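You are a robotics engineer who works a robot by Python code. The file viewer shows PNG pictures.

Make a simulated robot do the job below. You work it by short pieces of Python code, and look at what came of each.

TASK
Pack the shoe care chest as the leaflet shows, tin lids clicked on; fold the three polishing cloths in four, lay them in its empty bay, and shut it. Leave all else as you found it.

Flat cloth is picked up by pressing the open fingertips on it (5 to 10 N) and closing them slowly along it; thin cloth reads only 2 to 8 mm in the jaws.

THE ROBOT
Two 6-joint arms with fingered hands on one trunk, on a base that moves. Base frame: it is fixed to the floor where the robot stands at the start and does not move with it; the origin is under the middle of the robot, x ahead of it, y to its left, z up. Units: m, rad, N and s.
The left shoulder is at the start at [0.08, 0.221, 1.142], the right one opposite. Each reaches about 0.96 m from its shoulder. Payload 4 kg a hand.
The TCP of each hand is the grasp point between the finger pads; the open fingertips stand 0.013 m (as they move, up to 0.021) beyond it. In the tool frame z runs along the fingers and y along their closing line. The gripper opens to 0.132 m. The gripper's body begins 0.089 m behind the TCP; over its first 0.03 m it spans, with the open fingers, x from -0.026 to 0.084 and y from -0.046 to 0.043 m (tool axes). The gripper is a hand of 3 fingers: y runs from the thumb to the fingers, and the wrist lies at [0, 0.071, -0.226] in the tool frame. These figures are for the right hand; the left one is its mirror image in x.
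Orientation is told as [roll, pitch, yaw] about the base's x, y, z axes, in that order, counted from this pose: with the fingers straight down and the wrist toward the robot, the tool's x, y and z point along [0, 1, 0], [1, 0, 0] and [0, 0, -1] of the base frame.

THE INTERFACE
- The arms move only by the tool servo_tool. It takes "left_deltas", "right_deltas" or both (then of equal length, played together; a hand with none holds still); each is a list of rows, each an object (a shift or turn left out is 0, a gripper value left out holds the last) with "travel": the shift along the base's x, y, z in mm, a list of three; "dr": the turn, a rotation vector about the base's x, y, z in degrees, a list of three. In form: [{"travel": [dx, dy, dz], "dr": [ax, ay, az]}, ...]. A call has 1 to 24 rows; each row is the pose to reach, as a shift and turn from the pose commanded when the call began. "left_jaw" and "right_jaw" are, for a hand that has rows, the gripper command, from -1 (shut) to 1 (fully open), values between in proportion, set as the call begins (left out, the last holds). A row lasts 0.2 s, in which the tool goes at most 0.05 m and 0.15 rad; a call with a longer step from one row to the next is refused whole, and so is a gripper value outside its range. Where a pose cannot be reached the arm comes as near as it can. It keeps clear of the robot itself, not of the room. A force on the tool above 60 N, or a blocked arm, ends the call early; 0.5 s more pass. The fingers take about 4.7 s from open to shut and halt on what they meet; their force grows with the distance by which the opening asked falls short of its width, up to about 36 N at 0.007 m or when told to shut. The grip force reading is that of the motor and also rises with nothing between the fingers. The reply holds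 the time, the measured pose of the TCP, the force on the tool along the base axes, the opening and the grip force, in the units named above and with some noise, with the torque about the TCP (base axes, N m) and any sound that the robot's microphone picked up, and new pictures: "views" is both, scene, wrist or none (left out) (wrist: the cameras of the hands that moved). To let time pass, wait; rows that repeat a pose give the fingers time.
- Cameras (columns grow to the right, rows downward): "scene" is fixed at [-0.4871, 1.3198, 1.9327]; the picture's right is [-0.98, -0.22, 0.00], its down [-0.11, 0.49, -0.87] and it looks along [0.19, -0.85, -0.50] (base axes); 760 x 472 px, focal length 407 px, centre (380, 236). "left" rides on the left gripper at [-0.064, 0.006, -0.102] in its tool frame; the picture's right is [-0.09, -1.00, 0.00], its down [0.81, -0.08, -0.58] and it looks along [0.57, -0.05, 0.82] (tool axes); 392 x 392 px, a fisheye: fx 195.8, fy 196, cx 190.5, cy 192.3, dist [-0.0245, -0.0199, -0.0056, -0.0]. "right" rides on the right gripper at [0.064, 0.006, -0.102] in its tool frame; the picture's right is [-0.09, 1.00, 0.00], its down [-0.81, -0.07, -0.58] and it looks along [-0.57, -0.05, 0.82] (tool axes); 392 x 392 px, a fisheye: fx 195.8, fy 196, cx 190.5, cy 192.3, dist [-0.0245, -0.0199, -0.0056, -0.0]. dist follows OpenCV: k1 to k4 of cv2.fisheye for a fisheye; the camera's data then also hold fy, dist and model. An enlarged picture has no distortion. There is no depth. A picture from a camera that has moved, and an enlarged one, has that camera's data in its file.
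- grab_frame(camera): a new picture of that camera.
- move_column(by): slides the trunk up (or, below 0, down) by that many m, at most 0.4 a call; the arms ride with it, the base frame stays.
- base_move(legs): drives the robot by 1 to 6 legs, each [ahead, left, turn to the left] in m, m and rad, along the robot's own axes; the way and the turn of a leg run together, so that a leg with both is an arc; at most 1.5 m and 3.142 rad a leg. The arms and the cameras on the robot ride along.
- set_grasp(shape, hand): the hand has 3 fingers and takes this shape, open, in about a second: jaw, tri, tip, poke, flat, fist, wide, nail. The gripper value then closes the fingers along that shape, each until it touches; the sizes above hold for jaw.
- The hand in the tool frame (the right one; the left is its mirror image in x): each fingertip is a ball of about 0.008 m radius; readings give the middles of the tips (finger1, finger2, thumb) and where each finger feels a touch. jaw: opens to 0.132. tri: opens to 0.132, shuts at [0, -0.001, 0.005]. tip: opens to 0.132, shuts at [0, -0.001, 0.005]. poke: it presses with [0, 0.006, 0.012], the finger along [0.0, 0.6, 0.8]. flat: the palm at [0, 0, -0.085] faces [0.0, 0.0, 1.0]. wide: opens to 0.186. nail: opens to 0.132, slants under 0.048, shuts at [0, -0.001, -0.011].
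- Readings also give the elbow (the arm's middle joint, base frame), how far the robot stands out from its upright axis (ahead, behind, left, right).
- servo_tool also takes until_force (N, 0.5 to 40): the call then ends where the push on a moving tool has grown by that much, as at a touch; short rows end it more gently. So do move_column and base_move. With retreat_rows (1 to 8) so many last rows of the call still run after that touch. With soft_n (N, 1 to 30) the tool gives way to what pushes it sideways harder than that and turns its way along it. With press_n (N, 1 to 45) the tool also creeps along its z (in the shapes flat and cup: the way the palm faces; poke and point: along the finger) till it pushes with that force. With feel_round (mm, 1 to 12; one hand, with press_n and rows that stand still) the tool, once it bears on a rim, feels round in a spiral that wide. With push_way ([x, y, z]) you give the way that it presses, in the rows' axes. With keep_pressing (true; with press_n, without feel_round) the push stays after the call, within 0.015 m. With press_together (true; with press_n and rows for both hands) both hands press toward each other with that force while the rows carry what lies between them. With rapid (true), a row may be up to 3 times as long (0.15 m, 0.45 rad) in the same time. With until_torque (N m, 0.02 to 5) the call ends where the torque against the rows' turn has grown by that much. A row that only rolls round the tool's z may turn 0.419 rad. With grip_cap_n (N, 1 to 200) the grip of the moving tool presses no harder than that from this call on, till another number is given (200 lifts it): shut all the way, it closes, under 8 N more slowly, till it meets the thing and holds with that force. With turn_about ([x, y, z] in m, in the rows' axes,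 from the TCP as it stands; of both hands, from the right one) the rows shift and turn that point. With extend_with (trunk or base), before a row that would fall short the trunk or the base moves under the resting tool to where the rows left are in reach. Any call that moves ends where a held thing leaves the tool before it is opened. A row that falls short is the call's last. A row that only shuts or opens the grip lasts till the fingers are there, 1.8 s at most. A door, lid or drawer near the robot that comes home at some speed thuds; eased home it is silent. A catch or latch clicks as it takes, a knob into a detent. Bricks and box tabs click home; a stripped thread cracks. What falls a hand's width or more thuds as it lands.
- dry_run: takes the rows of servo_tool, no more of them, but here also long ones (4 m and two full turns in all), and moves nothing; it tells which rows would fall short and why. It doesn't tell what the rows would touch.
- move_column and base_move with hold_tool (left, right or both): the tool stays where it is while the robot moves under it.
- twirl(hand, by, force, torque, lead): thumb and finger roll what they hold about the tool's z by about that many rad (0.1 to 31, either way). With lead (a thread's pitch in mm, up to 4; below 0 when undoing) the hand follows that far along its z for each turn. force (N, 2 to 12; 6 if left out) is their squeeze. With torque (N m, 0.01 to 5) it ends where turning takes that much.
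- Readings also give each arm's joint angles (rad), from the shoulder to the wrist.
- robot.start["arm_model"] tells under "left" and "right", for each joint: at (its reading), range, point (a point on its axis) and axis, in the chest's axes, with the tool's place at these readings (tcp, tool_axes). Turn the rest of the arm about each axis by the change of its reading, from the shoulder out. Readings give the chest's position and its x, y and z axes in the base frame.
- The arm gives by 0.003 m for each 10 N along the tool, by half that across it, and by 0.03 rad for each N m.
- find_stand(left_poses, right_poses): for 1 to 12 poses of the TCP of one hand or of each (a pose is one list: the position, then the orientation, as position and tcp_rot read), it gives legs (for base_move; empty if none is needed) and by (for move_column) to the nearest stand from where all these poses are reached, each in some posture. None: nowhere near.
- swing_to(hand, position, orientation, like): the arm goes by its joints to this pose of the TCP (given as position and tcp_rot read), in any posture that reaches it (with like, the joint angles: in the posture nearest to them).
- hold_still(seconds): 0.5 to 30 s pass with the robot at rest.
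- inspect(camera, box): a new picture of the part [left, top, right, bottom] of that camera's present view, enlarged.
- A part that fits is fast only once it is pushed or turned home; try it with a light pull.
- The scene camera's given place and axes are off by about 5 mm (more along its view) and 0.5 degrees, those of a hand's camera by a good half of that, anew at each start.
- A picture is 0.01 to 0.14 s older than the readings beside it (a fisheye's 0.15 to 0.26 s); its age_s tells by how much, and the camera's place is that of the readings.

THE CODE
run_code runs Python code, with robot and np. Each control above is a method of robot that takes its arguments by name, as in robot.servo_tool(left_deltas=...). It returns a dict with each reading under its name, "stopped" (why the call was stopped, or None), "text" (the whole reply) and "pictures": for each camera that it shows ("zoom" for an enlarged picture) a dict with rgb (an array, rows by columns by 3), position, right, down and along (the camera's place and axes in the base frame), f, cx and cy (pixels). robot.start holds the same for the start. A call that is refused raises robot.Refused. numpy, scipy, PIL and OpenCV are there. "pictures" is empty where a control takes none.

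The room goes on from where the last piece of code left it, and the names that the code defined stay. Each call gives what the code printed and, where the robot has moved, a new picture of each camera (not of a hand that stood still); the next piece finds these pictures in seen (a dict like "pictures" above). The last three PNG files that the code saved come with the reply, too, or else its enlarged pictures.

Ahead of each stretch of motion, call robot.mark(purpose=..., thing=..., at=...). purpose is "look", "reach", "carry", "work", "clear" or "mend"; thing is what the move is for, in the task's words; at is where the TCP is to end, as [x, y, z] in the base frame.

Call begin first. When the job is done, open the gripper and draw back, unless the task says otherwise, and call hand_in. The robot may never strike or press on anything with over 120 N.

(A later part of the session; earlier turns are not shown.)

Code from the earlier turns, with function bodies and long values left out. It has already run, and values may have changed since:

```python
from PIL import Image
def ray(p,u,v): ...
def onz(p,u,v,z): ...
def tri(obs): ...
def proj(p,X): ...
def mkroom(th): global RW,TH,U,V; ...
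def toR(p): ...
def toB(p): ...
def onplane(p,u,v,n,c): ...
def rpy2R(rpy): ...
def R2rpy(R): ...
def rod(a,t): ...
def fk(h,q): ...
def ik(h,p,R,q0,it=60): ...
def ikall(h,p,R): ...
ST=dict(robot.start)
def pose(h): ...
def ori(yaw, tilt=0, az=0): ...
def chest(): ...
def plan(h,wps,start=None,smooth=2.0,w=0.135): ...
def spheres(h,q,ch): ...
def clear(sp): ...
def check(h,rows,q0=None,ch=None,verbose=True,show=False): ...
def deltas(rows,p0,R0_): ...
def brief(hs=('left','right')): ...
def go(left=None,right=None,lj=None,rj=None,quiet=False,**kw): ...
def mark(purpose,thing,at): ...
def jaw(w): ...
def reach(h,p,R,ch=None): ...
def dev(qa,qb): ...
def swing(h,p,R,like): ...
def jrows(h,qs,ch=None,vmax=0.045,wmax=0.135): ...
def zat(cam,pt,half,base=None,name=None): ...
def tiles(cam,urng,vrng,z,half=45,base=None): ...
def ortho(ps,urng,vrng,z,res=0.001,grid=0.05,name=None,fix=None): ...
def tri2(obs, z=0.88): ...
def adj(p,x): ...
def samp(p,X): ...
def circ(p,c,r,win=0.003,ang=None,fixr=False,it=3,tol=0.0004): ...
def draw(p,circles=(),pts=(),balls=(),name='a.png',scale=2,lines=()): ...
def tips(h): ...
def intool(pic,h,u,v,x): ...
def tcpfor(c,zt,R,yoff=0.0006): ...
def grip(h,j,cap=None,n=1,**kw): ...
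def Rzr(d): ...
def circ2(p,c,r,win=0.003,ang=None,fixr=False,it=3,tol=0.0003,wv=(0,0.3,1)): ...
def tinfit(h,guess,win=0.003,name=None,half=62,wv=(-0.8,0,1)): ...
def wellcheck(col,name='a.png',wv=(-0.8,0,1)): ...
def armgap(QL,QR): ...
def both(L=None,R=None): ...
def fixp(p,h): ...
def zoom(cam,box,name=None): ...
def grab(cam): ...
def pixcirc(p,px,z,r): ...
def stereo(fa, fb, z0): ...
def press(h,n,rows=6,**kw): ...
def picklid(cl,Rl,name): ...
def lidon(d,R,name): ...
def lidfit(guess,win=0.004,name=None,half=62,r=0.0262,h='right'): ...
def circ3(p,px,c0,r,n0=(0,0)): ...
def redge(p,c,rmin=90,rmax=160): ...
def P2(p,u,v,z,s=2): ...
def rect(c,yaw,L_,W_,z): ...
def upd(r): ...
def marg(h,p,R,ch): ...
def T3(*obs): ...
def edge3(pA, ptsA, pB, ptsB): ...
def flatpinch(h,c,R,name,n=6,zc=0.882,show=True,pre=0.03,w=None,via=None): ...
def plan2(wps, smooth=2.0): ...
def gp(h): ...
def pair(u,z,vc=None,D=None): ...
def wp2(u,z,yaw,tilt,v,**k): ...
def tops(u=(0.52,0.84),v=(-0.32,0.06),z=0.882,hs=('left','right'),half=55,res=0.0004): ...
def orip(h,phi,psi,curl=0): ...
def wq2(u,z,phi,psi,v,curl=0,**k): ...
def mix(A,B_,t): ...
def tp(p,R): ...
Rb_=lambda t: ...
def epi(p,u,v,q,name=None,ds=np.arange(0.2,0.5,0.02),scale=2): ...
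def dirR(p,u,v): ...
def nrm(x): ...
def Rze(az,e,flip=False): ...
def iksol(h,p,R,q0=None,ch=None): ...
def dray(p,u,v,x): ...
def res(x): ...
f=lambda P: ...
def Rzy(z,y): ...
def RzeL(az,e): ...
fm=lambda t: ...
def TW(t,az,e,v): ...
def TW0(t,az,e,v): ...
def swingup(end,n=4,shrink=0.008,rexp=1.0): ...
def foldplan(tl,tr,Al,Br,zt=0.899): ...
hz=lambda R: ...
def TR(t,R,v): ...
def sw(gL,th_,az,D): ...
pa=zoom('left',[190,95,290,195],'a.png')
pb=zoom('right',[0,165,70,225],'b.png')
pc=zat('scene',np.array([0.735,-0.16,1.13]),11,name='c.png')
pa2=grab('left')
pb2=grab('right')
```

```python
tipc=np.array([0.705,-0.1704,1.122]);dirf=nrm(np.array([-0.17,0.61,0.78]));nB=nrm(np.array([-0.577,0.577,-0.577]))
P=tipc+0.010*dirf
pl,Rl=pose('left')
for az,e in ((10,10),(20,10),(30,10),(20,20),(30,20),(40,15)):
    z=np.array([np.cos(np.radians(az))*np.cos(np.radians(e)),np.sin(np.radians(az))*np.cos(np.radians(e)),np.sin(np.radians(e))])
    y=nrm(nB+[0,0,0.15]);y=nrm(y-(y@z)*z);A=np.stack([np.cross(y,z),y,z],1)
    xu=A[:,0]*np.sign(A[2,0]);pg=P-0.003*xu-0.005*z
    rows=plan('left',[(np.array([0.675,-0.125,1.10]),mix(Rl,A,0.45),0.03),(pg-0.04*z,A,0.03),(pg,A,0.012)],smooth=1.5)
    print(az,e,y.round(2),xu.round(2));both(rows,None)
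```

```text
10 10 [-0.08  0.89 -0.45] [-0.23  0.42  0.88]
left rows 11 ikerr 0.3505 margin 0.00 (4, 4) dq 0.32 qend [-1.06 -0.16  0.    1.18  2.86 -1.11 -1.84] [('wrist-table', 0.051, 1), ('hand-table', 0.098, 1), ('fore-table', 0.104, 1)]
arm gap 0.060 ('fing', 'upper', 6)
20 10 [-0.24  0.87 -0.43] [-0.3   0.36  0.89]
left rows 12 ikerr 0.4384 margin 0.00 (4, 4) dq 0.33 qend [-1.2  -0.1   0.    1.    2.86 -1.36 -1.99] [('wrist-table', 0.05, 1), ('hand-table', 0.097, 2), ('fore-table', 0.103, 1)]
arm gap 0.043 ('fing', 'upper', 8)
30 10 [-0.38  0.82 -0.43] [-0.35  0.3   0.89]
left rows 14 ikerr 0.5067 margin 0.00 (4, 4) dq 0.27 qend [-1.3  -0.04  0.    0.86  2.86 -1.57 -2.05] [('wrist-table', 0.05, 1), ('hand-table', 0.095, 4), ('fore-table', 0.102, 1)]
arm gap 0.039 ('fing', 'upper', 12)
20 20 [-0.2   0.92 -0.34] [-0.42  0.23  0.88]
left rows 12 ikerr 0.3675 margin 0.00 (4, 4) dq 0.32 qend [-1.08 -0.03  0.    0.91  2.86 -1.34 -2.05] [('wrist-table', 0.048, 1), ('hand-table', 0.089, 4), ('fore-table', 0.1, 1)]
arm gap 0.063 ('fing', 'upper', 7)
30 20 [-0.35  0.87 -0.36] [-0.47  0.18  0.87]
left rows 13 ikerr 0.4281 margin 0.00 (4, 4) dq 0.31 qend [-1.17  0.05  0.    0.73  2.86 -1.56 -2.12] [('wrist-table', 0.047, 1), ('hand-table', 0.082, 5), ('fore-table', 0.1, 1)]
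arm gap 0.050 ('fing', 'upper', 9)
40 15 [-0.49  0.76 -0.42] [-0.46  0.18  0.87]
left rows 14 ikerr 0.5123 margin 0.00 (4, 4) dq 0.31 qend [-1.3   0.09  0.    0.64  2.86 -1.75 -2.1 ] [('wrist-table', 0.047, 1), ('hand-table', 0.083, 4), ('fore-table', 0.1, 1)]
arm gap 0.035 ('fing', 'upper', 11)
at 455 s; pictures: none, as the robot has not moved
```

```python
def Rzer(az,e,roll):
    A=RzeL(az,e);return rod(A[:,2],np.radians(roll))@A
for az in (-20,-10,0,15):
  for e in (-15,0,20):
    for roll in (0,25):
        A=Rzer(az,e,roll);z=A[:,2];xu=A[:,0]*np.sign(A[2,0]);pg=P-0.003*xu-0.005*z
        rows=plan('left',[(np.array([0.675,-0.125,1.10]),mix(Rl,A,0.45),0.03),(pg-0.04*z,A,0.03),(pg,A,0.012)],smooth=1.5)
        q,er,mm,Q=check('left',rows,verbose=False)
        print(az,e,roll,A[:,1].round(2),'n.y %.2f'%(A[:,1]@nB),'err %.3f m %.2f'%(er,mm),q.round(2))
pr,Rr=pose('right');gr=pr+0.005*Rr[:,2]
for ang in (-30,-45,-60):
    B_=rod(np.array([0,0,1.]),np.radians(ang))@Rr
    for g in (gr,gr+[0.0,-0.05,0],gr+[0.02,-0.09,0]):
        rows=plan('right',[(g-0.005*B_[:,2],B_,0.03)]);print(ang,g);check('right',rows)
```

```text
-20 -15 0 [0.34 0.94 0.  ] n.y 0.35 err 0.000 m 0.52 [-0.51 -0.38  0.    1.96  1.18 -0.59  0.51]
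-20 -15 25 [0.41 0.81 0.41] n.y -0.00 err 0.000 m 0.45 [-0.53 -0.36  0.    2.03  0.7  -0.78  0.6 ]
-20 0 0 [0.34 0.94 0.  ] n.y 0.35 err 0.000 m 0.57 [-0.51 -0.37  0.    1.78  1.83 -0.55 -0.3 ]
-20 0 25 [0.31 0.85 0.42] n.y 0.07 err 0.000 m 0.55 [-0.54 -0.38  0.    1.88  1.11 -0.5   0.03]
-20 20 0 [0.34 0.94 0.  ] n.y 0.35 err 0.000 m 0.45 [-0.5  -0.25  0.    1.45  2.37 -0.85 -1.07]
-20 20 25 [0.17 0.9  0.4 ] n.y 0.19 err 0.000 m 0.55 [-0.53 -0.31  0.    1.58  2.14 -0.52 -1.19]
-10 -15 0 [0.17 0.98 0.  ] n.y 0.47 err 0.000 m 0.53 [-0.68 -0.37  0.    1.96  0.75 -0.3   0.97]
-10 -15 25 [0.27 0.87 0.41] n.y 0.12 err 0.000 m 0.46 [-0.68 -0.35  0.    2.03  0.32 -0.62  1.05]
-10 0 0 [0.17 0.98 0.  ] n.y 0.47 err 0.000 m 0.23 [-0.69 -0.36  0.    1.78  2.29 -0.23 -0.73]
-10 0 25 [0.16 0.89 0.42] n.y 0.18 err 0.000 m 0.57 [-0.71 -0.37  0.    1.87  0.47 -0.23  0.74]
-10 20 0 [0.17 0.98 0.  ] n.y 0.47 err 0.005 m 0.00 [-0.66 -0.25  0.    1.45  2.77 -0.68 -1.45]
-10 20 25 [0.02 0.92 0.4 ] n.y 0.29 err 0.070 m 0.00 [-0.7  -0.3   0.    1.58  2.85 -0.31 -1.84]
0 -15 0 [0. 1. 0.] n.y 0.58 err 0.000 m 0.20 [-0.83 -0.33  0.    1.93  2.66  0.26 -0.91]
0 -15 25 [0.11 0.91 0.41] n.y 0.22 err 0.000 m 0.50 [-0.83 -0.31  0.    2.   -0.17 -0.61  1.6 ]
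0 0 0 [0. 1. 0.] n.y 0.58 err 0.394 m 0.00 [-1.   -0.33  0.    1.54  2.86 -0.47 -2.25]
0 0 25 [0.   0.91 0.42] n.y 0.28 err 0.000 m 0.41 [-0.87 -0.33  0.    1.84  2.38  0.31 -1.11]
0 20 0 [0. 1. 0.] n.y 0.58 err 0.201 m 0.00 [-0.83 -0.21  0.    1.36  2.86 -0.69 -1.95]
0 20 25 [-0.14  0.91  0.4 ] n.y 0.38 err 0.341 m 0.00 [-0.91 -0.26  0.    1.35  2.86 -0.56 -2.62]
15 -15 0 [-0.26  0.97  0.  ] n.y 0.71 err 0.745 m 0.00 [-1.61 -0.61  0.    1.48  2.86 -1.07 -2.21]
15 -15 25 [-0.13  0.9   0.41] n.y 0.36 err 0.000 m 0.39 [-0.98 -0.2   0.    1.91  2.47  0.8  -0.97]
15 0 0 [-0.26  0.97  0.  ] n.y 0.71 err 0.593 m 0.00 [-1.35 -0.33  0.    1.24  2.86 -1.07 -2.36]
15 0 25 [-0.23  0.88  0.42] n.y 0.40 err 0.678 m 0.00 [-1.46 -0.48  0.    1.26  2.86 -1.02 -2.72]
15 20 0 [-0.26  0.97  0.  ] n.y 0.71 err 0.402 m 0.00 [-1.08 -0.13  0.    1.06  2.86 -1.08 -2.35]
15 20 25 [-0.37  0.84  0.4 ] n.y 0.47 err 0.525 m 0.00 [-1.17 -0.23  0.    1.05  2.86 -1.04 -2.79]
-30 [ 0.7651 -0.1845  1.3446]
right rows 6 ikerr 0.0000 margin 0.07 (3, 1) dq 0.15 qend [-0.58  0.06  0.    2.44 -0.31 -1.89  0.48] [('upper-table', 0.308, 5), ('hand-leaf', 0.338, 5), ('fore-table', 0.352, 0)]
-30 [ 0.7651 -0.2345  1.3446]
right rows 6 ikerr 0.0000 margin 0.04 (3, 3) dq 0.12 qend [-0.42  0.01  0.    2.51 -0.21 -1.88  0.39] [('upper-table', 0.309, 0), ('hand-leaf', 0.348, 5), ('fore-table', 0.352, 0)]
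-30 [ 0.7851 -0.2745  1.3446]
right rows 6 ikerr 0.0000 margin 0.06 (3, 2) dq 0.10 qend [-0.26  0.02  0.    2.49 -0.11 -1.86  0.29] [('upper-table', 0.308, 0), ('hand-leaf', 0.342, 5), ('fore-table', 0.352, 0)]
-45 [ 0.7651 -0.1845  1.3446]
right rows 8 ikerr 0.0000 margin 0.04 (5, 7) dq 0.15 qend [-0.7   0.15  0.    2.33 -0.54 -1.96  0.72] [('upper-table', 0.306, 7), ('hand-leaf', 0.315, 7), ('hand-shelf', 0.344, 7)]
-45 [ 0.7651 -0.2345  1.3446]
right rows 8 ikerr 0.0000 margin 0.05 (3, 2) dq 0.13 qend [-0.58  0.08  0.    2.42 -0.47 -1.95  0.64] [('upper-table', 0.306, 7), ('hand-leaf', 0.322, 7), ('hand-shelf', 0.348, 7)]
-45 [ 0.7851 -0.2745  1.3446]
right rows 8 ikerr 0.0000 margin 0.06 (3, 2) dq 0.11 qend [-0.43  0.08  0.    2.42 -0.38 -1.91  0.55] [('upper-table', 0.305, 7), ('hand-leaf', 0.313, 7), ('hand-shelf', 0.339, 7)]
-60 [ 0.7651 -0.1845  1.3446]
right rows 10 ikerr 0.0141 margin 0.00 (5, 8) dq 0.15 qend [-0.77  0.26  0.    2.18 -0.7  -2.01  0.94] [('hand-leaf', 0.285, 9), ('upper-table', 0.306, 6), ('hand-shelf', 0.321, 9)]
-60 [ 0.7651 -0.2345  1.3446]
right rows 10 ikerr 0.0082 margin 0.00 (5, 8) dq 0.14 qend [-0.67  0.19  0.    2.28 -0.66 -2.01  0.86] [('hand-leaf', 0.29, 9), ('upper-table', 0.304, 8), ('hand-shelf', 0.322, 9)]
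-60 [ 0.7851 -0.2745  1.3446]
right rows 10 ikerr 0.0000 margin 0.02 (5, 9) dq 0.12 qend [-0.54  0.17  0.    2.3  -0.59 -1.99  0.78] [('hand-leaf', 0.282, 9), ('upper-table', 0.302, 9), ('hand-shelf', 0.312, 9)]
at 455 s; pictures: none, as the robot has not moved
```

```python
Rz45=rod(np.array([0,0,1.]),np.radians(-45))
B_=Rz45@Rr;g2=np.array([0.778,-0.245,1.345])
P2=g2+Rz45@(P-gr);n2=Rz45@nB;print(P2,n2)
for az,e,roll in ((-25,10,-15),(-25,5,-20),(-30,10,-20),(-22,10,-10)):
    A=Rzer(az,e,roll);z=A[:,2];xu=A[:,0]*np.sign(A[2,0]);pg=P2-0.003*xu-0.005*z
    L,Rw=plan2([(pg-0.05*z,A,g2-0.005*B_[:,2],B_,0.02,8)])
    print(az,e,roll,'n.y',A[:,1]@n2);both(L,Rw);check('left',L+[(pg,A),(pg+[0,0,-0.03],A)])
```

```text
[ 0.7486 -0.1871  1.1301] [-0.      0.8165 -0.5774]
-25 10 -15 n.y 0.846433020420982
left rows 10 ikerr 0.0000 margin 0.52 (5, 0) dq 0.07 qend [-0.45 -0.27  0.    1.5   2.28 -0.94 -0.63] [('wrist-table', 0.055, 0), ('hand-table', 0.102, 0), ('fore-table', 0.108, 0)]
right rows 10 ikerr 0.0000 margin 0.06 (3, 3) dq 0.09 qend [-0.53  0.1   0.    2.4  -0.44 -1.93  0.61] [('upper-table', 0.305, 9), ('hand-leaf', 0.312, 9), ('hand-shelf', 0.338, 9)]
arm gap 0.178 ('hand', 'hand', 9)
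left rows 12 ikerr 0.0000 margin 0.52 (5, 0) dq 0.13 qend [-0.44 -0.12  0.    1.3   2.3  -0.97 -0.68] [('wrist-table', 0.055, 0), ('hand-table', 0.102, 0), ('fore-table', 0.108, 0)]
-25 5 -20 n.y 0.8817978332618718
left rows 10 ikerr 0.0000 margin 0.52 (5, 0) dq 0.08 qend [-0.46 -0.3   0.    1.59  2.26 -0.87 -0.48] [('wrist-table', 0.055, 0), ('hand-table', 0.102, 0), ('fore-table', 0.108, 0)]
right rows 10 ikerr 0.0000 margin 0.06 (3, 3) dq 0.09 qend [-0.53  0.1   0.    2.4  -0.44 -1.93  0.61] [('upper-table', 0.305, 9), ('hand-leaf', 0.312, 9), ('hand-shelf', 0.338, 9)]
arm gap 0.167 ('hand', 'hand', 9)
left rows 12 ikerr 0.0000 margin 0.52 (5, 0) dq 0.13 qend [-0.45 -0.15  0.    1.37  2.3  -0.91 -0.53] [('wrist-table', 0.055, 0), ('hand-table', 0.102, 0), ('fore-table', 0.108, 0)]
-30 10 -20 n.y 0.834682157241467
left rows 10 ikerr 0.0000 margin 0.51 (5, 0) dq 0.05 qend [-0.36 -0.24  0.    1.46  2.22 -1.1  -0.49] [('wrist-table', 0.055, 0), ('hand-table', 0.102, 0), ('fore-table', 0.108, 0)]
right rows 10 ikerr 0.0000 margin 0.06 (3, 3) dq 0.09 qend [-0.53  0.1   0.    2.4  -0.44 -1.93  0.61] [('upper-table', 0.305, 9), ('hand-leaf', 0.312, 9), ('hand-shelf', 0.338, 9)]
arm gap 0.181 ('fing', 'fing', 9)
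left rows 12 ikerr 0.0000 margin 0.51 (5, 0) dq 0.14 qend [-0.39 -0.09  0.    1.25  2.26 -1.12 -0.56] [('wrist-table', 0.055, 0), ('hand-table', 0.102, 0), ('fore-table', 0.108, 0)]
-22 10 -10 n.y 0.8350510238629857
left rows 10 ikerr 0.0000 margin 0.52 (5, 0) dq 0.09 qend [-0.5  -0.29  0.    1.53  2.3  -0.81 -0.73] [('wrist-table', 0.055, 0), ('hand-table', 0.102, 0), ('fore-table', 0.108, 0)]
right rows 10 ikerr 0.0000 margin 0.06 (3, 3) dq 0.09 qend [-0.53  0.1   0.    2.4  -0.44 -1.93  0.61] [('upper-table', 0.305, 9), ('hand-leaf', 0.312, 9), ('hand-shelf', 0.338, 9)]
arm gap 0.173 ('hand', 'hand', 9)
left rows 12 ikerr 0.0000 margin 0.52 (5, 0) dq 0.13 qend [-0.48 -0.14  0.    1.34  2.32 -0.86 -0.77] [('wrist-table', 0.055, 0), ('hand-table', 0.102, 0), ('fore-table', 0.108, 0)]
at 455 s; pictures: none, as the robot has not moved
```

```python
A=Rzer(-25,5,-20);z=A[:,2];xu=A[:,0]*np.sign(A[2,0]);pg=P2-0.003*xu-0.005*z
Rw=plan('right',[(g2-0.005*B_[:,2],B_,0.02)])
L=plan('left',[(np.array([0.695,-0.115,1.107]),mix(Rl,A,0.3),0.006),(pg-0.05*z,A,0.01)])
print(len(L),len(Rw));ql=check('left',L);qr=check('right',Rw);assert ql[1]<1e-3 and qr[1]<1e-3
mark('mend','reach the crimped corner of the yellow cloth',L[-1][0])
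r=go(L,Rw,lj=jaw(0.03))
```

```text
12 8
left rows 12 ikerr 0.0000 margin 0.51 (5, 0) dq 0.09 qend [-0.46 -0.3   0.    1.59  2.26 -0.87 -0.48] [('wrist-table', 0.054, 0), ('hand-table', 0.101, 0), ('fore-table', 0.107, 0)]
right rows 8 ikerr 0.0000 margin 0.06 (3, 2) dq 0.13 qend [-0.53  0.1   0.    2.4  -0.44 -1.93  0.61] [('upper-table', 0.305, 7), ('hand-leaf', 0.312, 7), ('hand-shelf', 0.338, 7)]
["left joints allow a turn about the tool's z of: [4.887, -0.524]", "right joints allow a turn about the tool's z of: [1.92, -0.175]"]
left p [ 0.6988 -0.1645  1.1222] z [ 0.903 -0.421  0.092] yaw 63.1 F [ 0.6  2.1 -2.7] w 0.0291 g 0.1 q [-0.46 -0.31  0.    1.59  2.27 -0.87 -0.49]
right p [ 0.7732 -0.2434  1.3466] z [ 0.931 -0.29  -0.221] yaw -43.9 F [-3.5  0.6 -1.9] w 0.0 g 29.9 q [-0.53  0.1   0.    2.41 -0.44 -1.95  0.61]
at 458 s; pictures: scene, right, left
```

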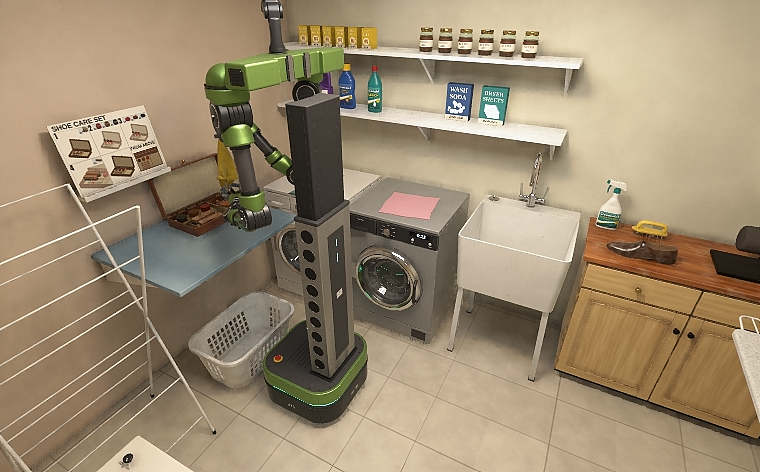

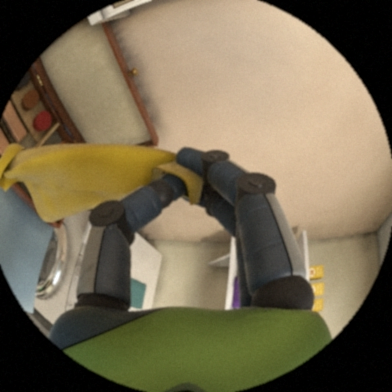

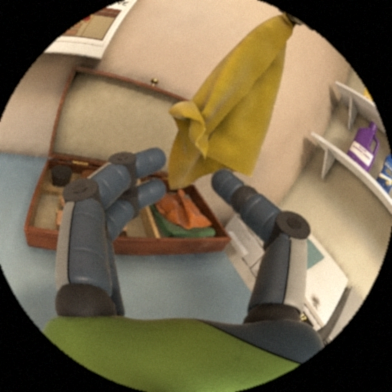

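```python
pa=zoom('left',[130,70,270,210],'a.png')
pb=zat('right',P2,30,name='b.png')
pc=zat('scene',P2,11,name='c.png')
for n in ('a.png','b.png'):
    I=Image.open(n);I.resize((784,784),Image.BICUBIC).save(n)
```

```text
at 459 s; pictures: c.png, a.png, b.png
```

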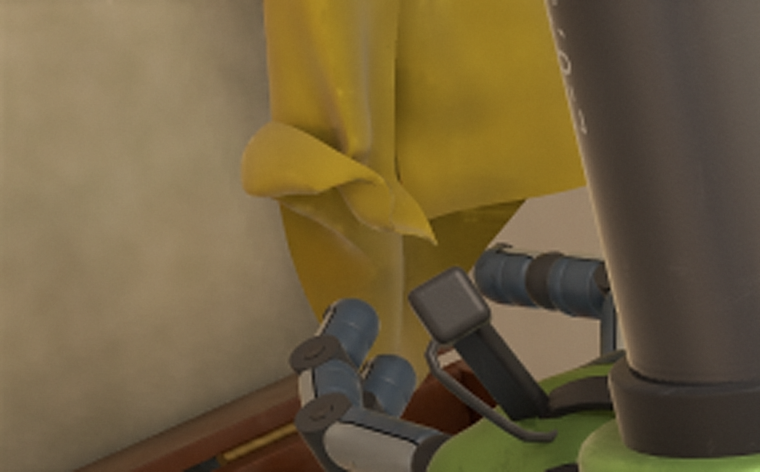

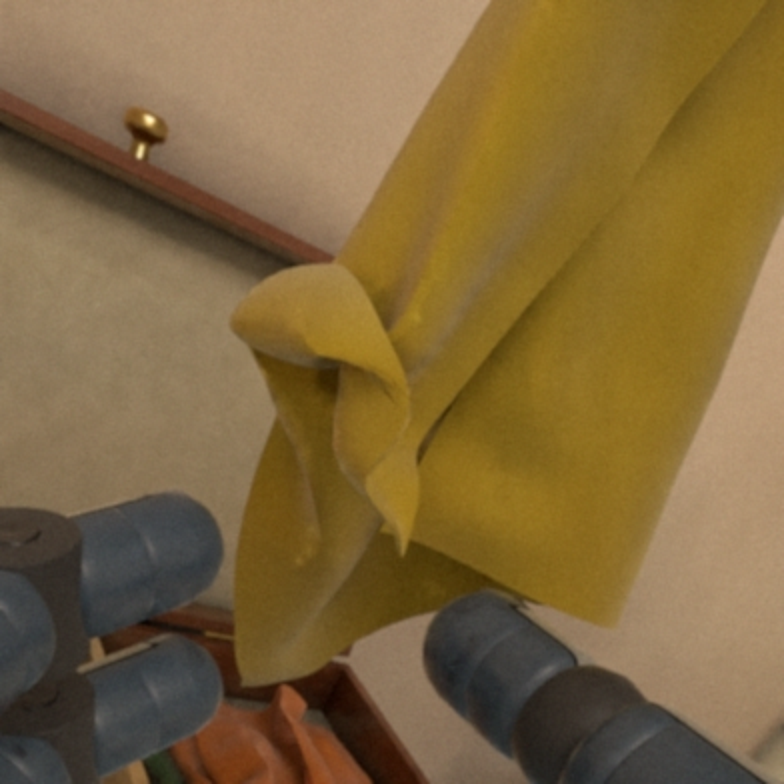

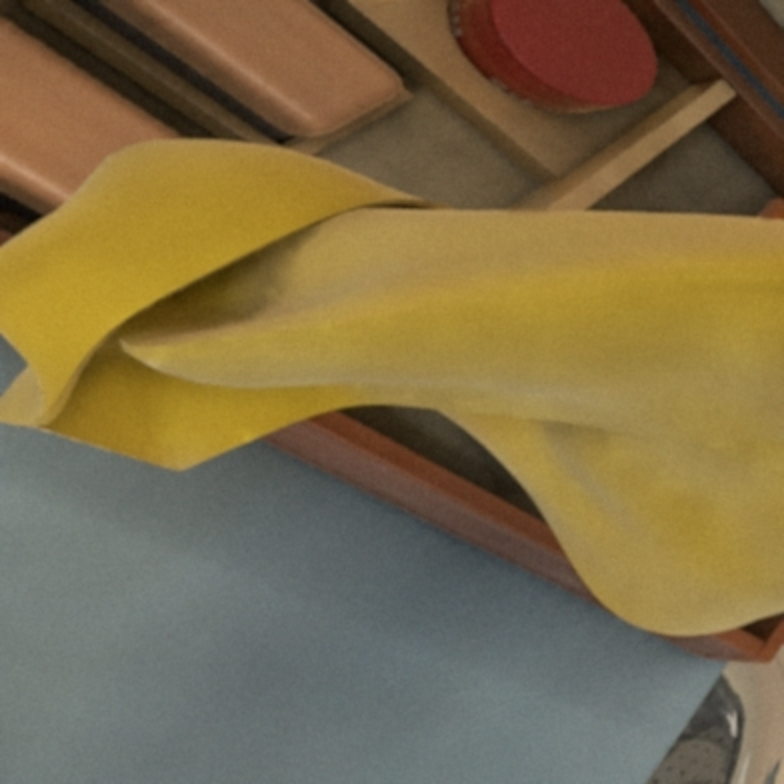

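```python
for n,a,c in (('tip',(403,553),(437,244)),('bend',(405,395),(385,180)),('kink',(366,482),(392,230)),('notch',(338,368),(342,187)),('edgeB',(417,462),(398,182)),('left',(232,322),(243,178))):
    print(n,T3((pa,a[0]/2,a[1]/2),(pc,*c)))
print('right-cam', T3((pb,182/2,470/2),(pa,417/2,462/2)),T3((pb,182/2,470/2),(pa,403/2,553/2)),T3((pb,45/2,428/2),(pa,405/2,395/2)),T3((pb,45/2,428/2),(pa,408/2,435/2)))
print(tips('left'))
pa3=zoom('left',[172,95,222,165],'a.png');I=Image.open('a.png');I.resize((784,784),Image.BICUBIC).save('a.png')
```

```text
tip (array([ 0.7341, -0.1965,  1.1268]), [0.0007, 0.0007])
bend (array([ 0.7382, -0.1846,  1.1518]), [0.0003, 0.0003])
kink (array([ 0.7386, -0.1848,  1.1356]), [0.0011, 0.0011])
notch (array([ 0.7498, -0.1778,  1.1499]), [0.0004, 0.0004])
edgeB (array([ 0.7643, -0.2131,  1.1361]), [0.0013, 0.0013])
left (array([ 0.7939, -0.1774,  1.144 ]), [0.0003, 0.0003])
right-cam (array([ 0.7463, -0.2021,  1.1401]), [0.0014, 0.0014]) (array([ 0.7484, -0.2081,  1.1216]), [0.0012, 0.0012]) (array([ 0.7416, -0.1878,  1.1514]), [0.0002, 0.0002]) (array([ 0.7417, -0.1901,  1.1455]), [0.0015, 0.0015])
[array([ 0.7146, -0.1438,  1.1265]), array([ 0.7127, -0.1523,  1.1036]), array([ 0.6933, -0.1855,  1.1307])]
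at 459 s; pictures: a.png
```

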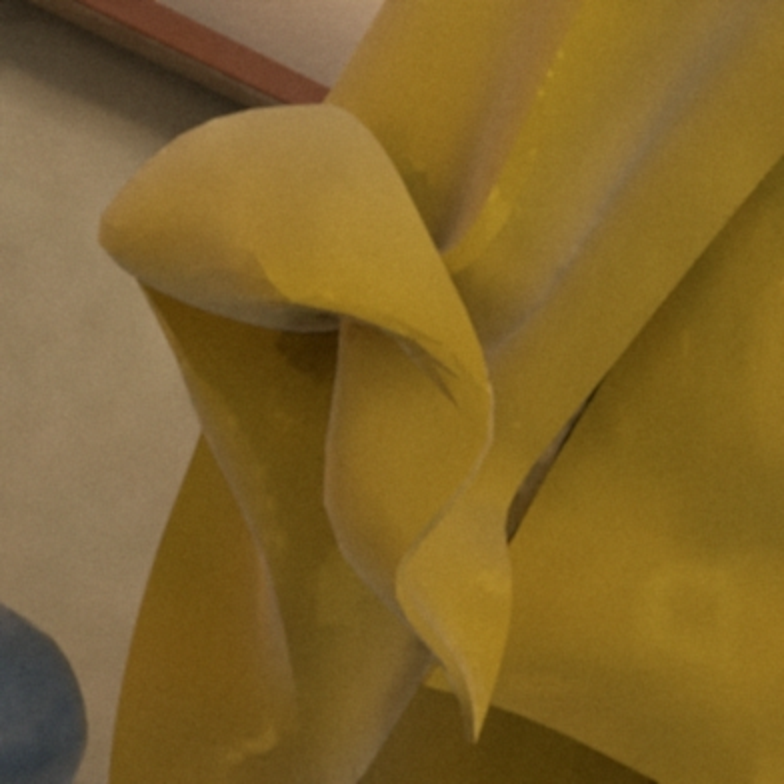

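```python
Pp=np.array([0.739,-0.1950,1.1345])
A=Rzer(-30,5,-18);z=A[:,2];xu=A[:,0]*np.sign(A[2,0]);pg=Pp-0.0045*xu-0.005*z
rows=plan('left',[(pg-0.02*z,A,0.012),(pg,A,0.008)],smooth=1.5)
q=check('left',rows);assert q[1]<1e-3
mark('mend','pinch the crimped corner of the yellow cloth',pg)
r=go(rows,None,lj=jaw(0.024))
print(tips('left'))
pa=zoom('left',[150,120,240,210],'a.png');pc=zat('scene',Pp,11,name='c.png')
```

```text
left rows 7 ikerr 0.0000 margin 0.62 (4, 0) dq 0.05 qend [-0.42 -0.18  0.    1.51  2.12 -0.93 -0.35] [('wrist-table', 0.128, 0), ('hand-table', 0.169, 0), ('fore-table', 0.174, 0)]
["left joints allow a turn about the tool's z of: [4.712, -0.698]"]
left p [ 0.7342 -0.1945  1.1294] z [ 0.864 -0.497  0.085] yaw 58.5 F [ 0.3  2.  -2.4] w 0.0238 g 0.1 q [-0.43 -0.19  0.    1.52  2.12 -0.92 -0.35]
[array([ 0.7485, -0.1776,  1.1346]), array([ 0.7475, -0.1844,  1.1125]), array([ 0.7275, -0.2147,  1.1359])]
at 461 s; pictures: scene, left, a.png, c.png
```

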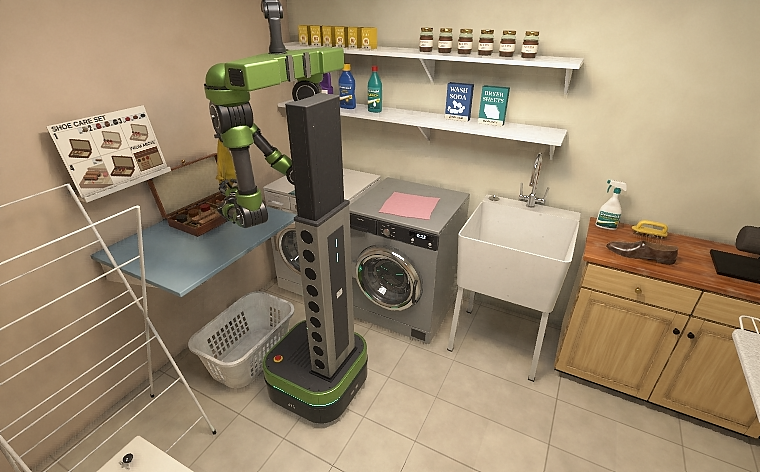

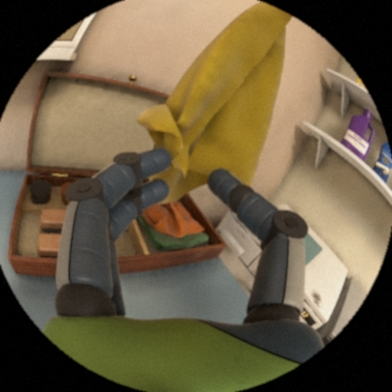

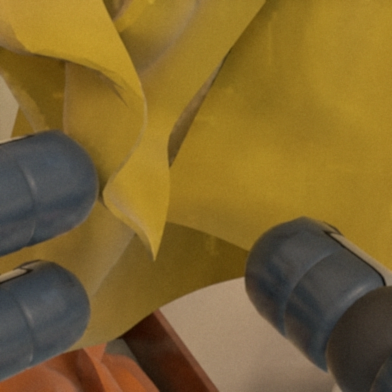

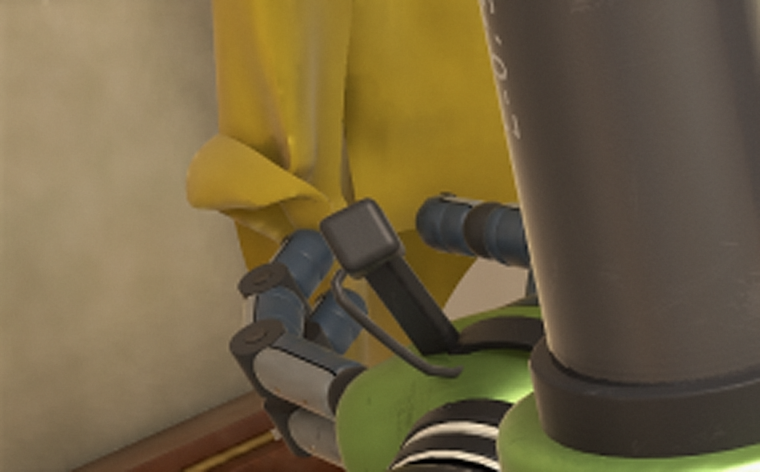

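```python
pl,Rl=pose('left');pg2=pl+0.003*xu
r=go([(pg2,Rl)]*6,None,lj=-1,grip_cap_n=25)
print(tips('left'),ST.get('left_touch'),[k for k in ST if k.startswith('left')])
pa=zoom('left',[150,110,240,200],'a.png');pc=zat('scene',Pp,11,name='c.png');pb=zat('right',P2,30,name='b.png')
```

```text
["left joints allow a turn about the tool's z of: [4.712, -0.698]"]
left p [ 0.7343 -0.1931  1.1322] z [ 0.864 -0.496  0.083] yaw 58.6 F [ 0.3  2.3 -2.5] w 0.0 g 24.9 q [-0.42 -0.19  0.    1.54  2.11 -0.92 -0.34]
[array([ 0.7394, -0.1918,  1.1432]), array([ 0.7376, -0.1976,  1.1214]), array([ 0.7358, -0.196 ,  1.1329])] None ['left_position', 'left_tcp_rot', 'left_ft_force', 'left_moment', 'left_width', 'left_gripper_force', 'left_shape', 'left_fingertips', 'left_joint angles', 'left_elbow', "left joints allow a turn about the tool's z of", 'left_mean force', 'left_touch', 'left hand out of reach, approached as far as the arm can']
at 465 s; pictures: scene, left, a.png, c.png, b.png
```

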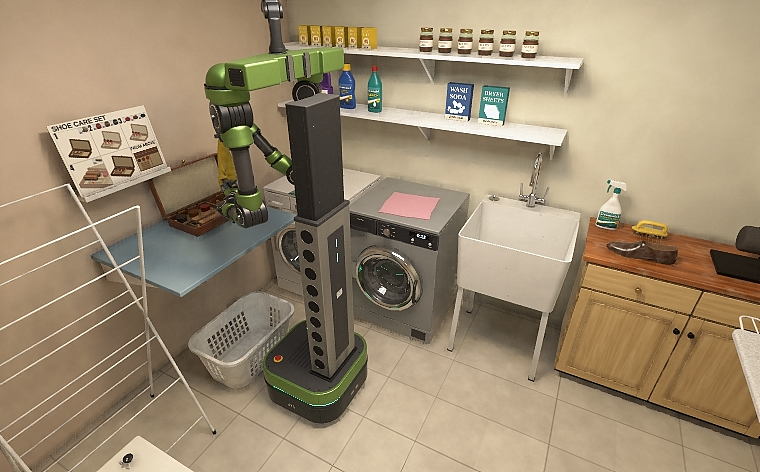

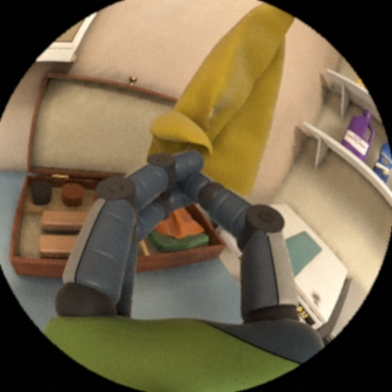

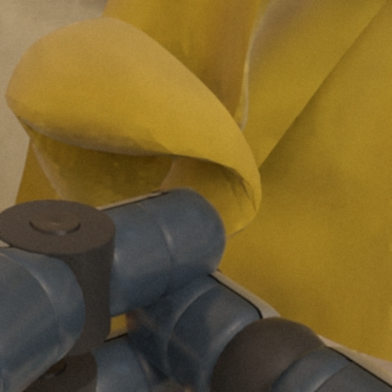

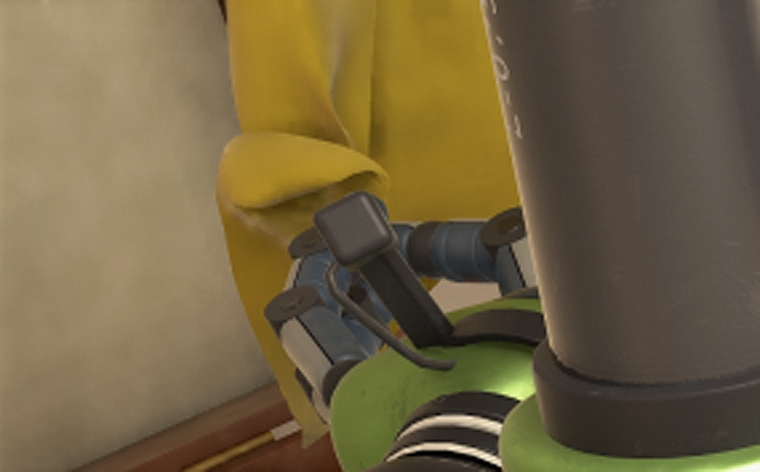

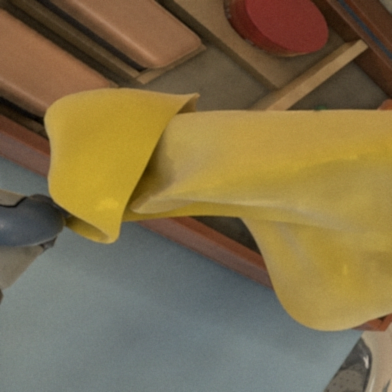

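```python
pl,Rl=pose('left');pr,Rr=pose('right');gr=pr+0.005*Rr[:,2];gl=pl+0.005*Rl[:,2]+0.005*xu
d=nrm(gl-gr);print(np.linalg.norm(gl-gr),d)
rows=[(pl+d*0.005*i,Rl) for i in range(1,7)]
mark('mend','pull the crimp out of the yellow cloth',rows[-1][0])
r=go(rows,None,until_force=4)
pa=zoom('left',[120,60,280,220],'a.png');pc=zat('scene',Pp,14,name='c.png');pb=zat('right',P2,35,name='b.png')
```

```text
0.21776216431776302 [-0.1783  0.2337 -0.9558]
["left joints allow a turn about the tool's z of: [4.712, -0.698]"]
left p [ 0.7288 -0.186   1.1038] z [ 0.864 -0.497  0.085] yaw 58.5 F [ 1.   2.3 -2.9] w 0.0 g 3.2 q [-0.41 -0.18  0.    1.44  2.16 -0.98 -0.42]
at 468 s; pictures: scene, left, a.png, c.png, b.png
```

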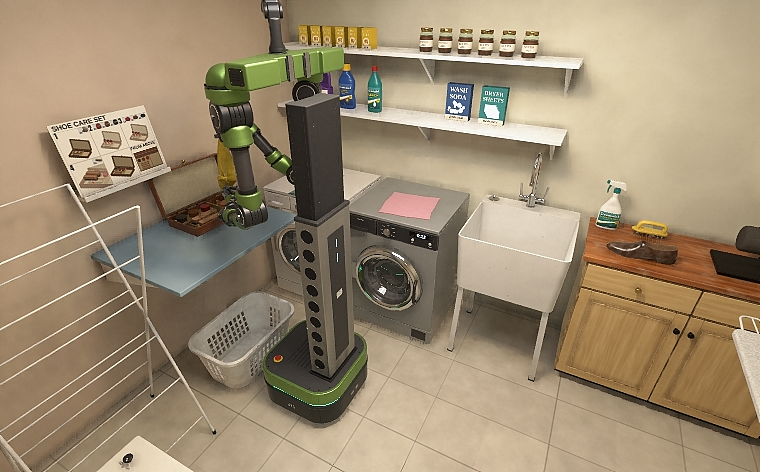

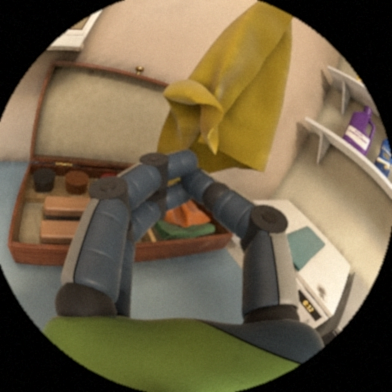

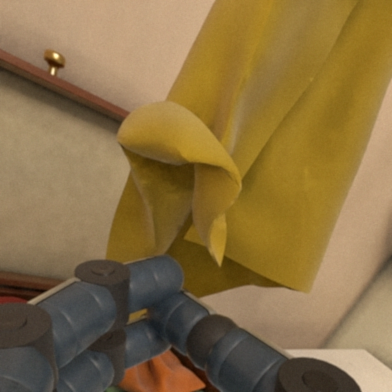

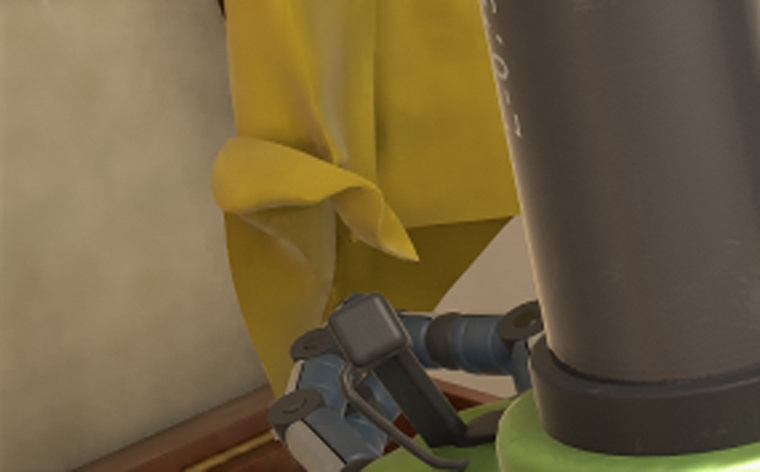

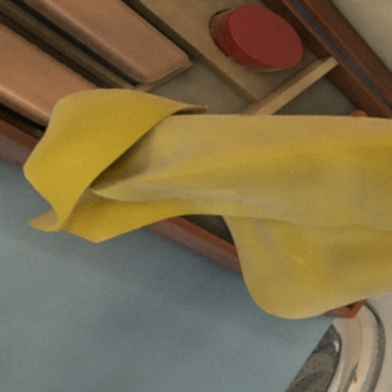

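```python
pa=zoom('left',[150,50,270,170],'a.png');pc=zat('scene',np.array([0.755,-0.195,1.165]),12,name='c.png');pb=zat('right',np.array([0.755,-0.195,1.165]),30,name='b.png')
for n in ('a.png','b.png'):
    I=Image.open(n);I.resize((784,784),Image.BICUBIC).save(n)
```

```text
at 468 s; pictures: c.png, a.png, b.png
```

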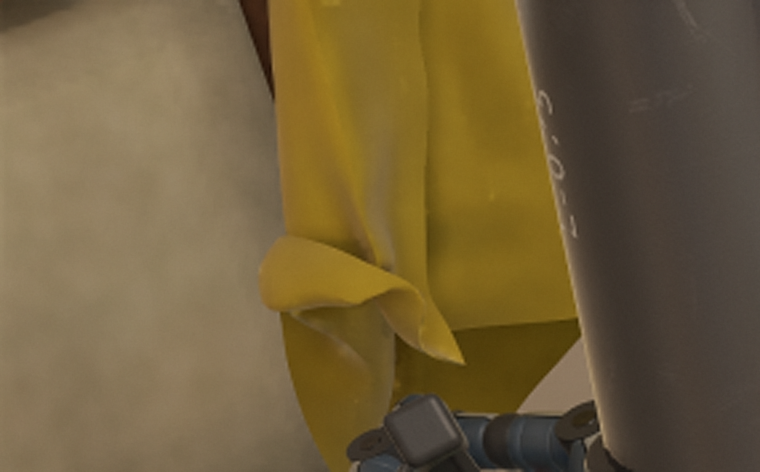

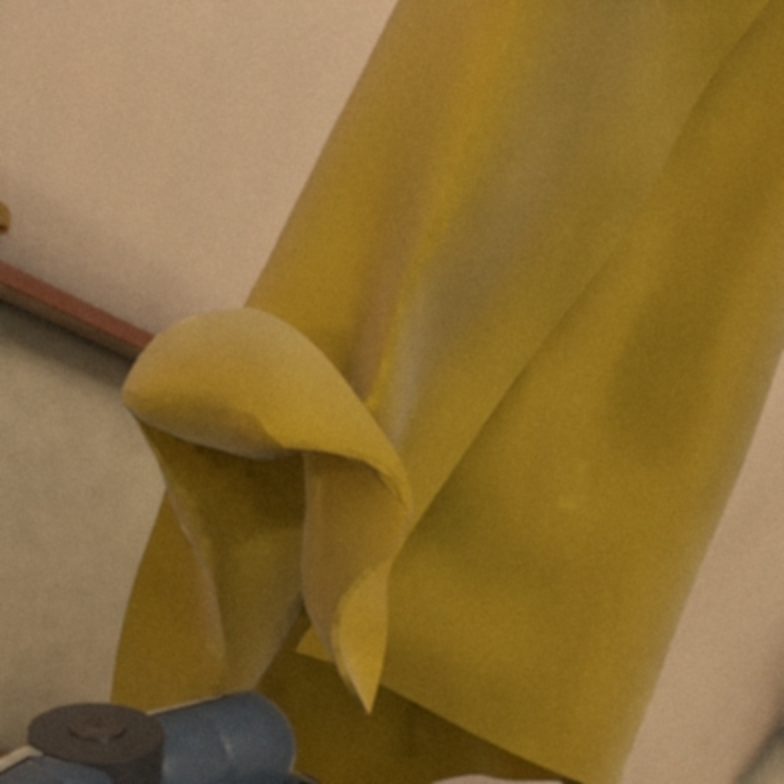

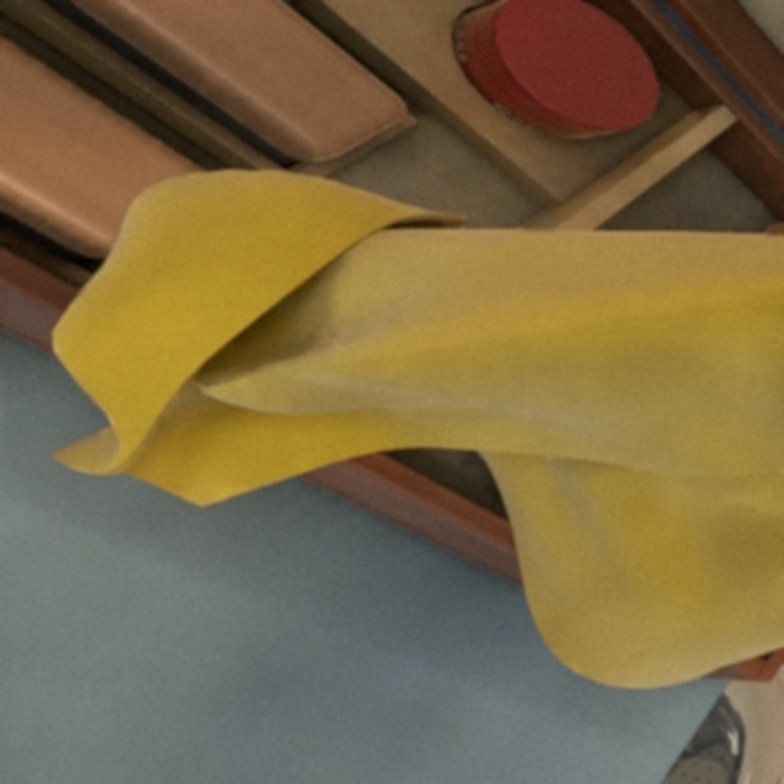

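```python
def h2(p,x,y): return (p,x/2,y/2)
print('junction',T3(h2(pa,368,405),(pc,385,268),h2(pb,200,385)))
print('sil junc',T3(h2(pa,246,305),(pc,286,236)),T3(h2(pa,246,305),h2(pb,385,230)))
print('tip',T3(h2(pa,369,714),(pc,464,364),h2(pb,55,457)))
print('bend',T3(h2(pa,410,495),(pc,418,292),h2(pb,122,462)))
print('lip pt',T3(h2(pa,283,445),(pc,362,303),h2(pb,55,340)))
print('left pt',T3(h2(pa,124,395),(pc,260,280),h2(pb,160,180)))
print('B pt',T3(h2(pa,390,570),h2(pb,203,505)))
```

```text
junction (array([ 0.7546, -0.1923,  1.1565]), [0.0014, 0.0019, 0.0024])
sil junc (array([ 0.7872, -0.1885,  1.1621]), [0.0016, 0.0016]) (array([ 0.7892, -0.1892,  1.163 ]), [0.0019, 0.0019])
tip (array([ 0.7404, -0.1995,  1.1224]), [0.0043, 0.004, 0.0083])
bend (array([ 0.7426, -0.1946,  1.1497]), [0.0015, 0.0008, 0.0014])
lip pt (array([ 0.7538, -0.1808,  1.1486]), [0.0017, 0.0011, 0.0025])
left pt (array([ 0.784 , -0.1721,  1.1486]), [0.0041, 0.0044, 0.0021])
B pt (array([ 0.7456, -0.2043,  1.1403]), [0.0019, 0.0019])
at 468 s; pictures: none, as the robot has not moved
```

```python
A=Rzer(-25,3,0);z=A[:,2]
c=np.array([0.773,-0.201,1.192]);pg=c-0.005*z
pl,Rl=pose('left')
rows=plan('left',[(np.array([0.706,-0.172,1.115]),mix(Rl,A,0.3),0.02),(np.array([0.708,-0.172,1.185]),A,0.028),(pg,A,0.016)],smooth=1.6)
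q=check('left',rows+[(pg+[0,0,-0.05],A),(pg+[0,0,-0.1],A)]);assert q[1]<1e-3
print(both(rows,None))
mark('mend','stroke the crimp out of the yellow cloth',pg)
r=go(rows,None,lj=jaw(0.046))
print(tips('left'))
pa=zoom('left',[120,110,280,270],'a.png');pc=zat('scene',Pp+[0.02,0,0.03],14,name='c.png');pb=zat('right',c,35,name='b.png')
```

```text
left rows 12 ikerr 0.0000 margin 0.69 (3, 4) dq 0.23 qend [-0.44 -0.11  0.    1.42  1.93 -0.75 -0.47] [('wrist-table', 0.116, 0), ('hand-table', 0.155, 11), ('fore-table', 0.161, 0)]
left rows 10 ikerr 0.0000 margin 0.69 (3, 4) dq 0.15 qend [-0.44 -0.17  0.    1.78  1.59 -0.69 -0.02] [('wrist-table', 0.116, 0), ('hand-table', 0.155, 0), ('fore-table', 0.161, 0)]
arm gap 0.071 ('hand', 'hand', 9)
0.07061539314583178
["left joints allow a turn about the tool's z of: [4.538, -1.047]"]
left p [ 0.7685 -0.1995  1.1915] z [ 0.905 -0.423  0.052] yaw 64.9 F [ 1.   1.6 -2.7] w 0.0464 g 0.0 q [-0.44 -0.18  0.    1.79  1.59 -0.69 -0.02]
[array([ 0.7859, -0.1734,  1.2038]), array([ 0.7875, -0.173 ,  1.1802]), array([ 0.7581, -0.2295,  1.1915])]
at 471 s; pictures: scene, left, a.png, c.png, b.png
```

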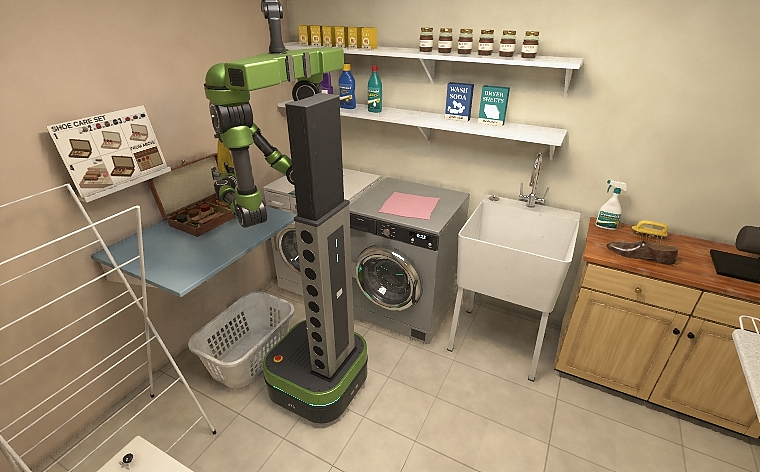

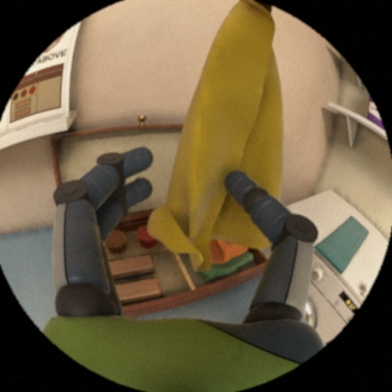

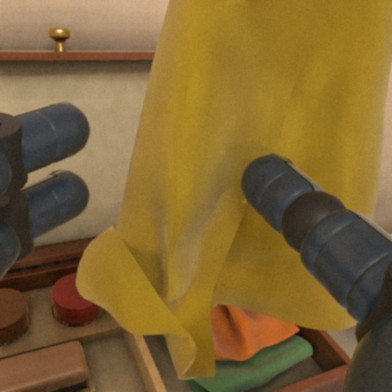

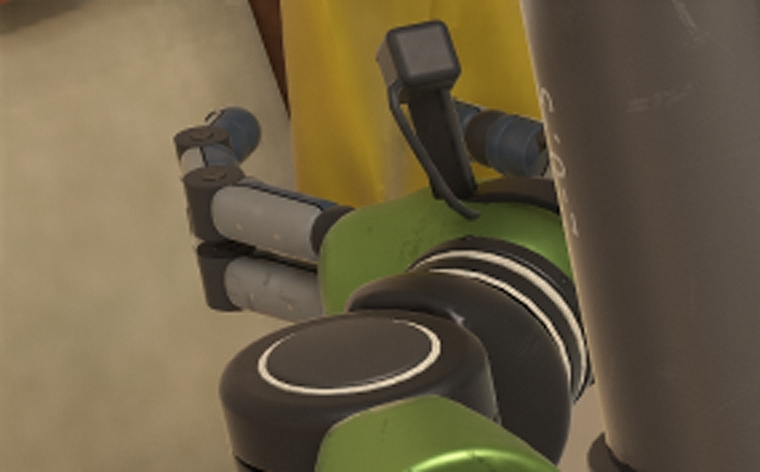

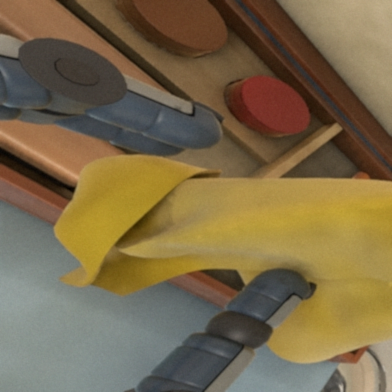

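```python
pl,Rl=pose('left');p2=pl+0.010*Rl[:,2]
rows=[(pl+0.005*Rl[:,2],Rl),(p2,Rl)]+[(p2,Rl)]*6
r=go(rows,None,lj=jaw(0.006))
print(tips('left'))
pa=zoom('left',[120,110,280,270],'a.png');pb=zat('right',c,35,name='b.png')
```

```text
["left joints allow a turn about the tool's z of: [4.538, -1.047]"]
left p [ 0.7777 -0.2036  1.192 ] z [ 0.905 -0.423  0.05 ] yaw 64.9 F [ 0.7  1.6 -2. ] w 0.0082 g 15.2 q [-0.44 -0.15  0.    1.76  1.58 -0.69 -0.02]
[array([ 0.7826, -0.1981,  1.2042]), array([ 0.7836, -0.1984,  1.1798]), array([ 0.7755, -0.2108,  1.1917])]
at 474 s; pictures: scene, left, a.png, b.png
```

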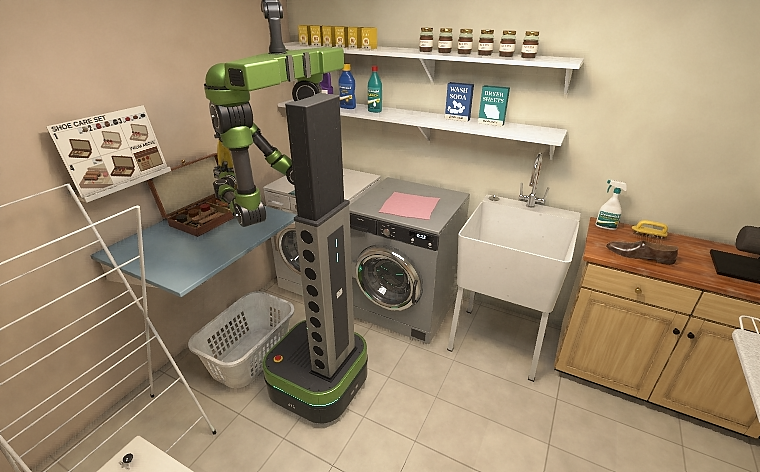

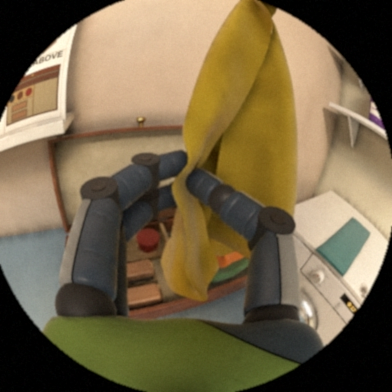

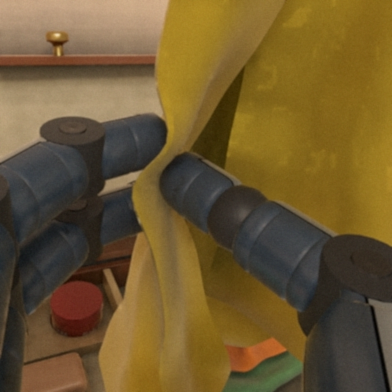

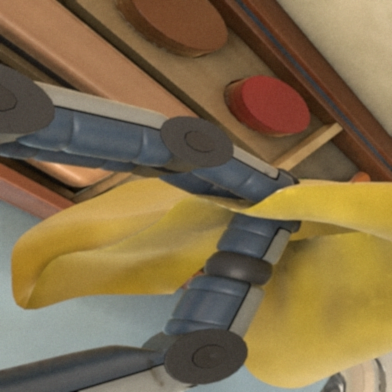

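```python
pa=zoom('left',[130,170,270,310],'a.png');pc=zat('scene',np.array([0.755,-0.195,1.14]),16,name='c.png');pb=zat('right',np.array([0.745,-0.195,1.14]),35,name='b.png')
for n in ('a.png','b.png'):
    I=Image.open(n);I.resize((784,784),Image.BICUBIC).save(n)
brief(['left','right'])
```

```text
left p [ 0.7777 -0.2036  1.192 ] z [ 0.905 -0.423  0.05 ] yaw 64.9 F [ 0.7  1.6 -2. ] w 0.0082 g 15.2 q [-0.44 -0.15  0.    1.76  1.58 -0.69 -0.02]
right p [ 0.7733 -0.2436  1.3466] z [ 0.932 -0.288 -0.221] yaw -43.8 F [-3.3  0.3 -2.1] w 0.0 g 29.7 q [-0.53  0.1   0.    2.41 -0.44 -1.95  0.61]
at 477 s; pictures: c.png, a.png, b.png
```

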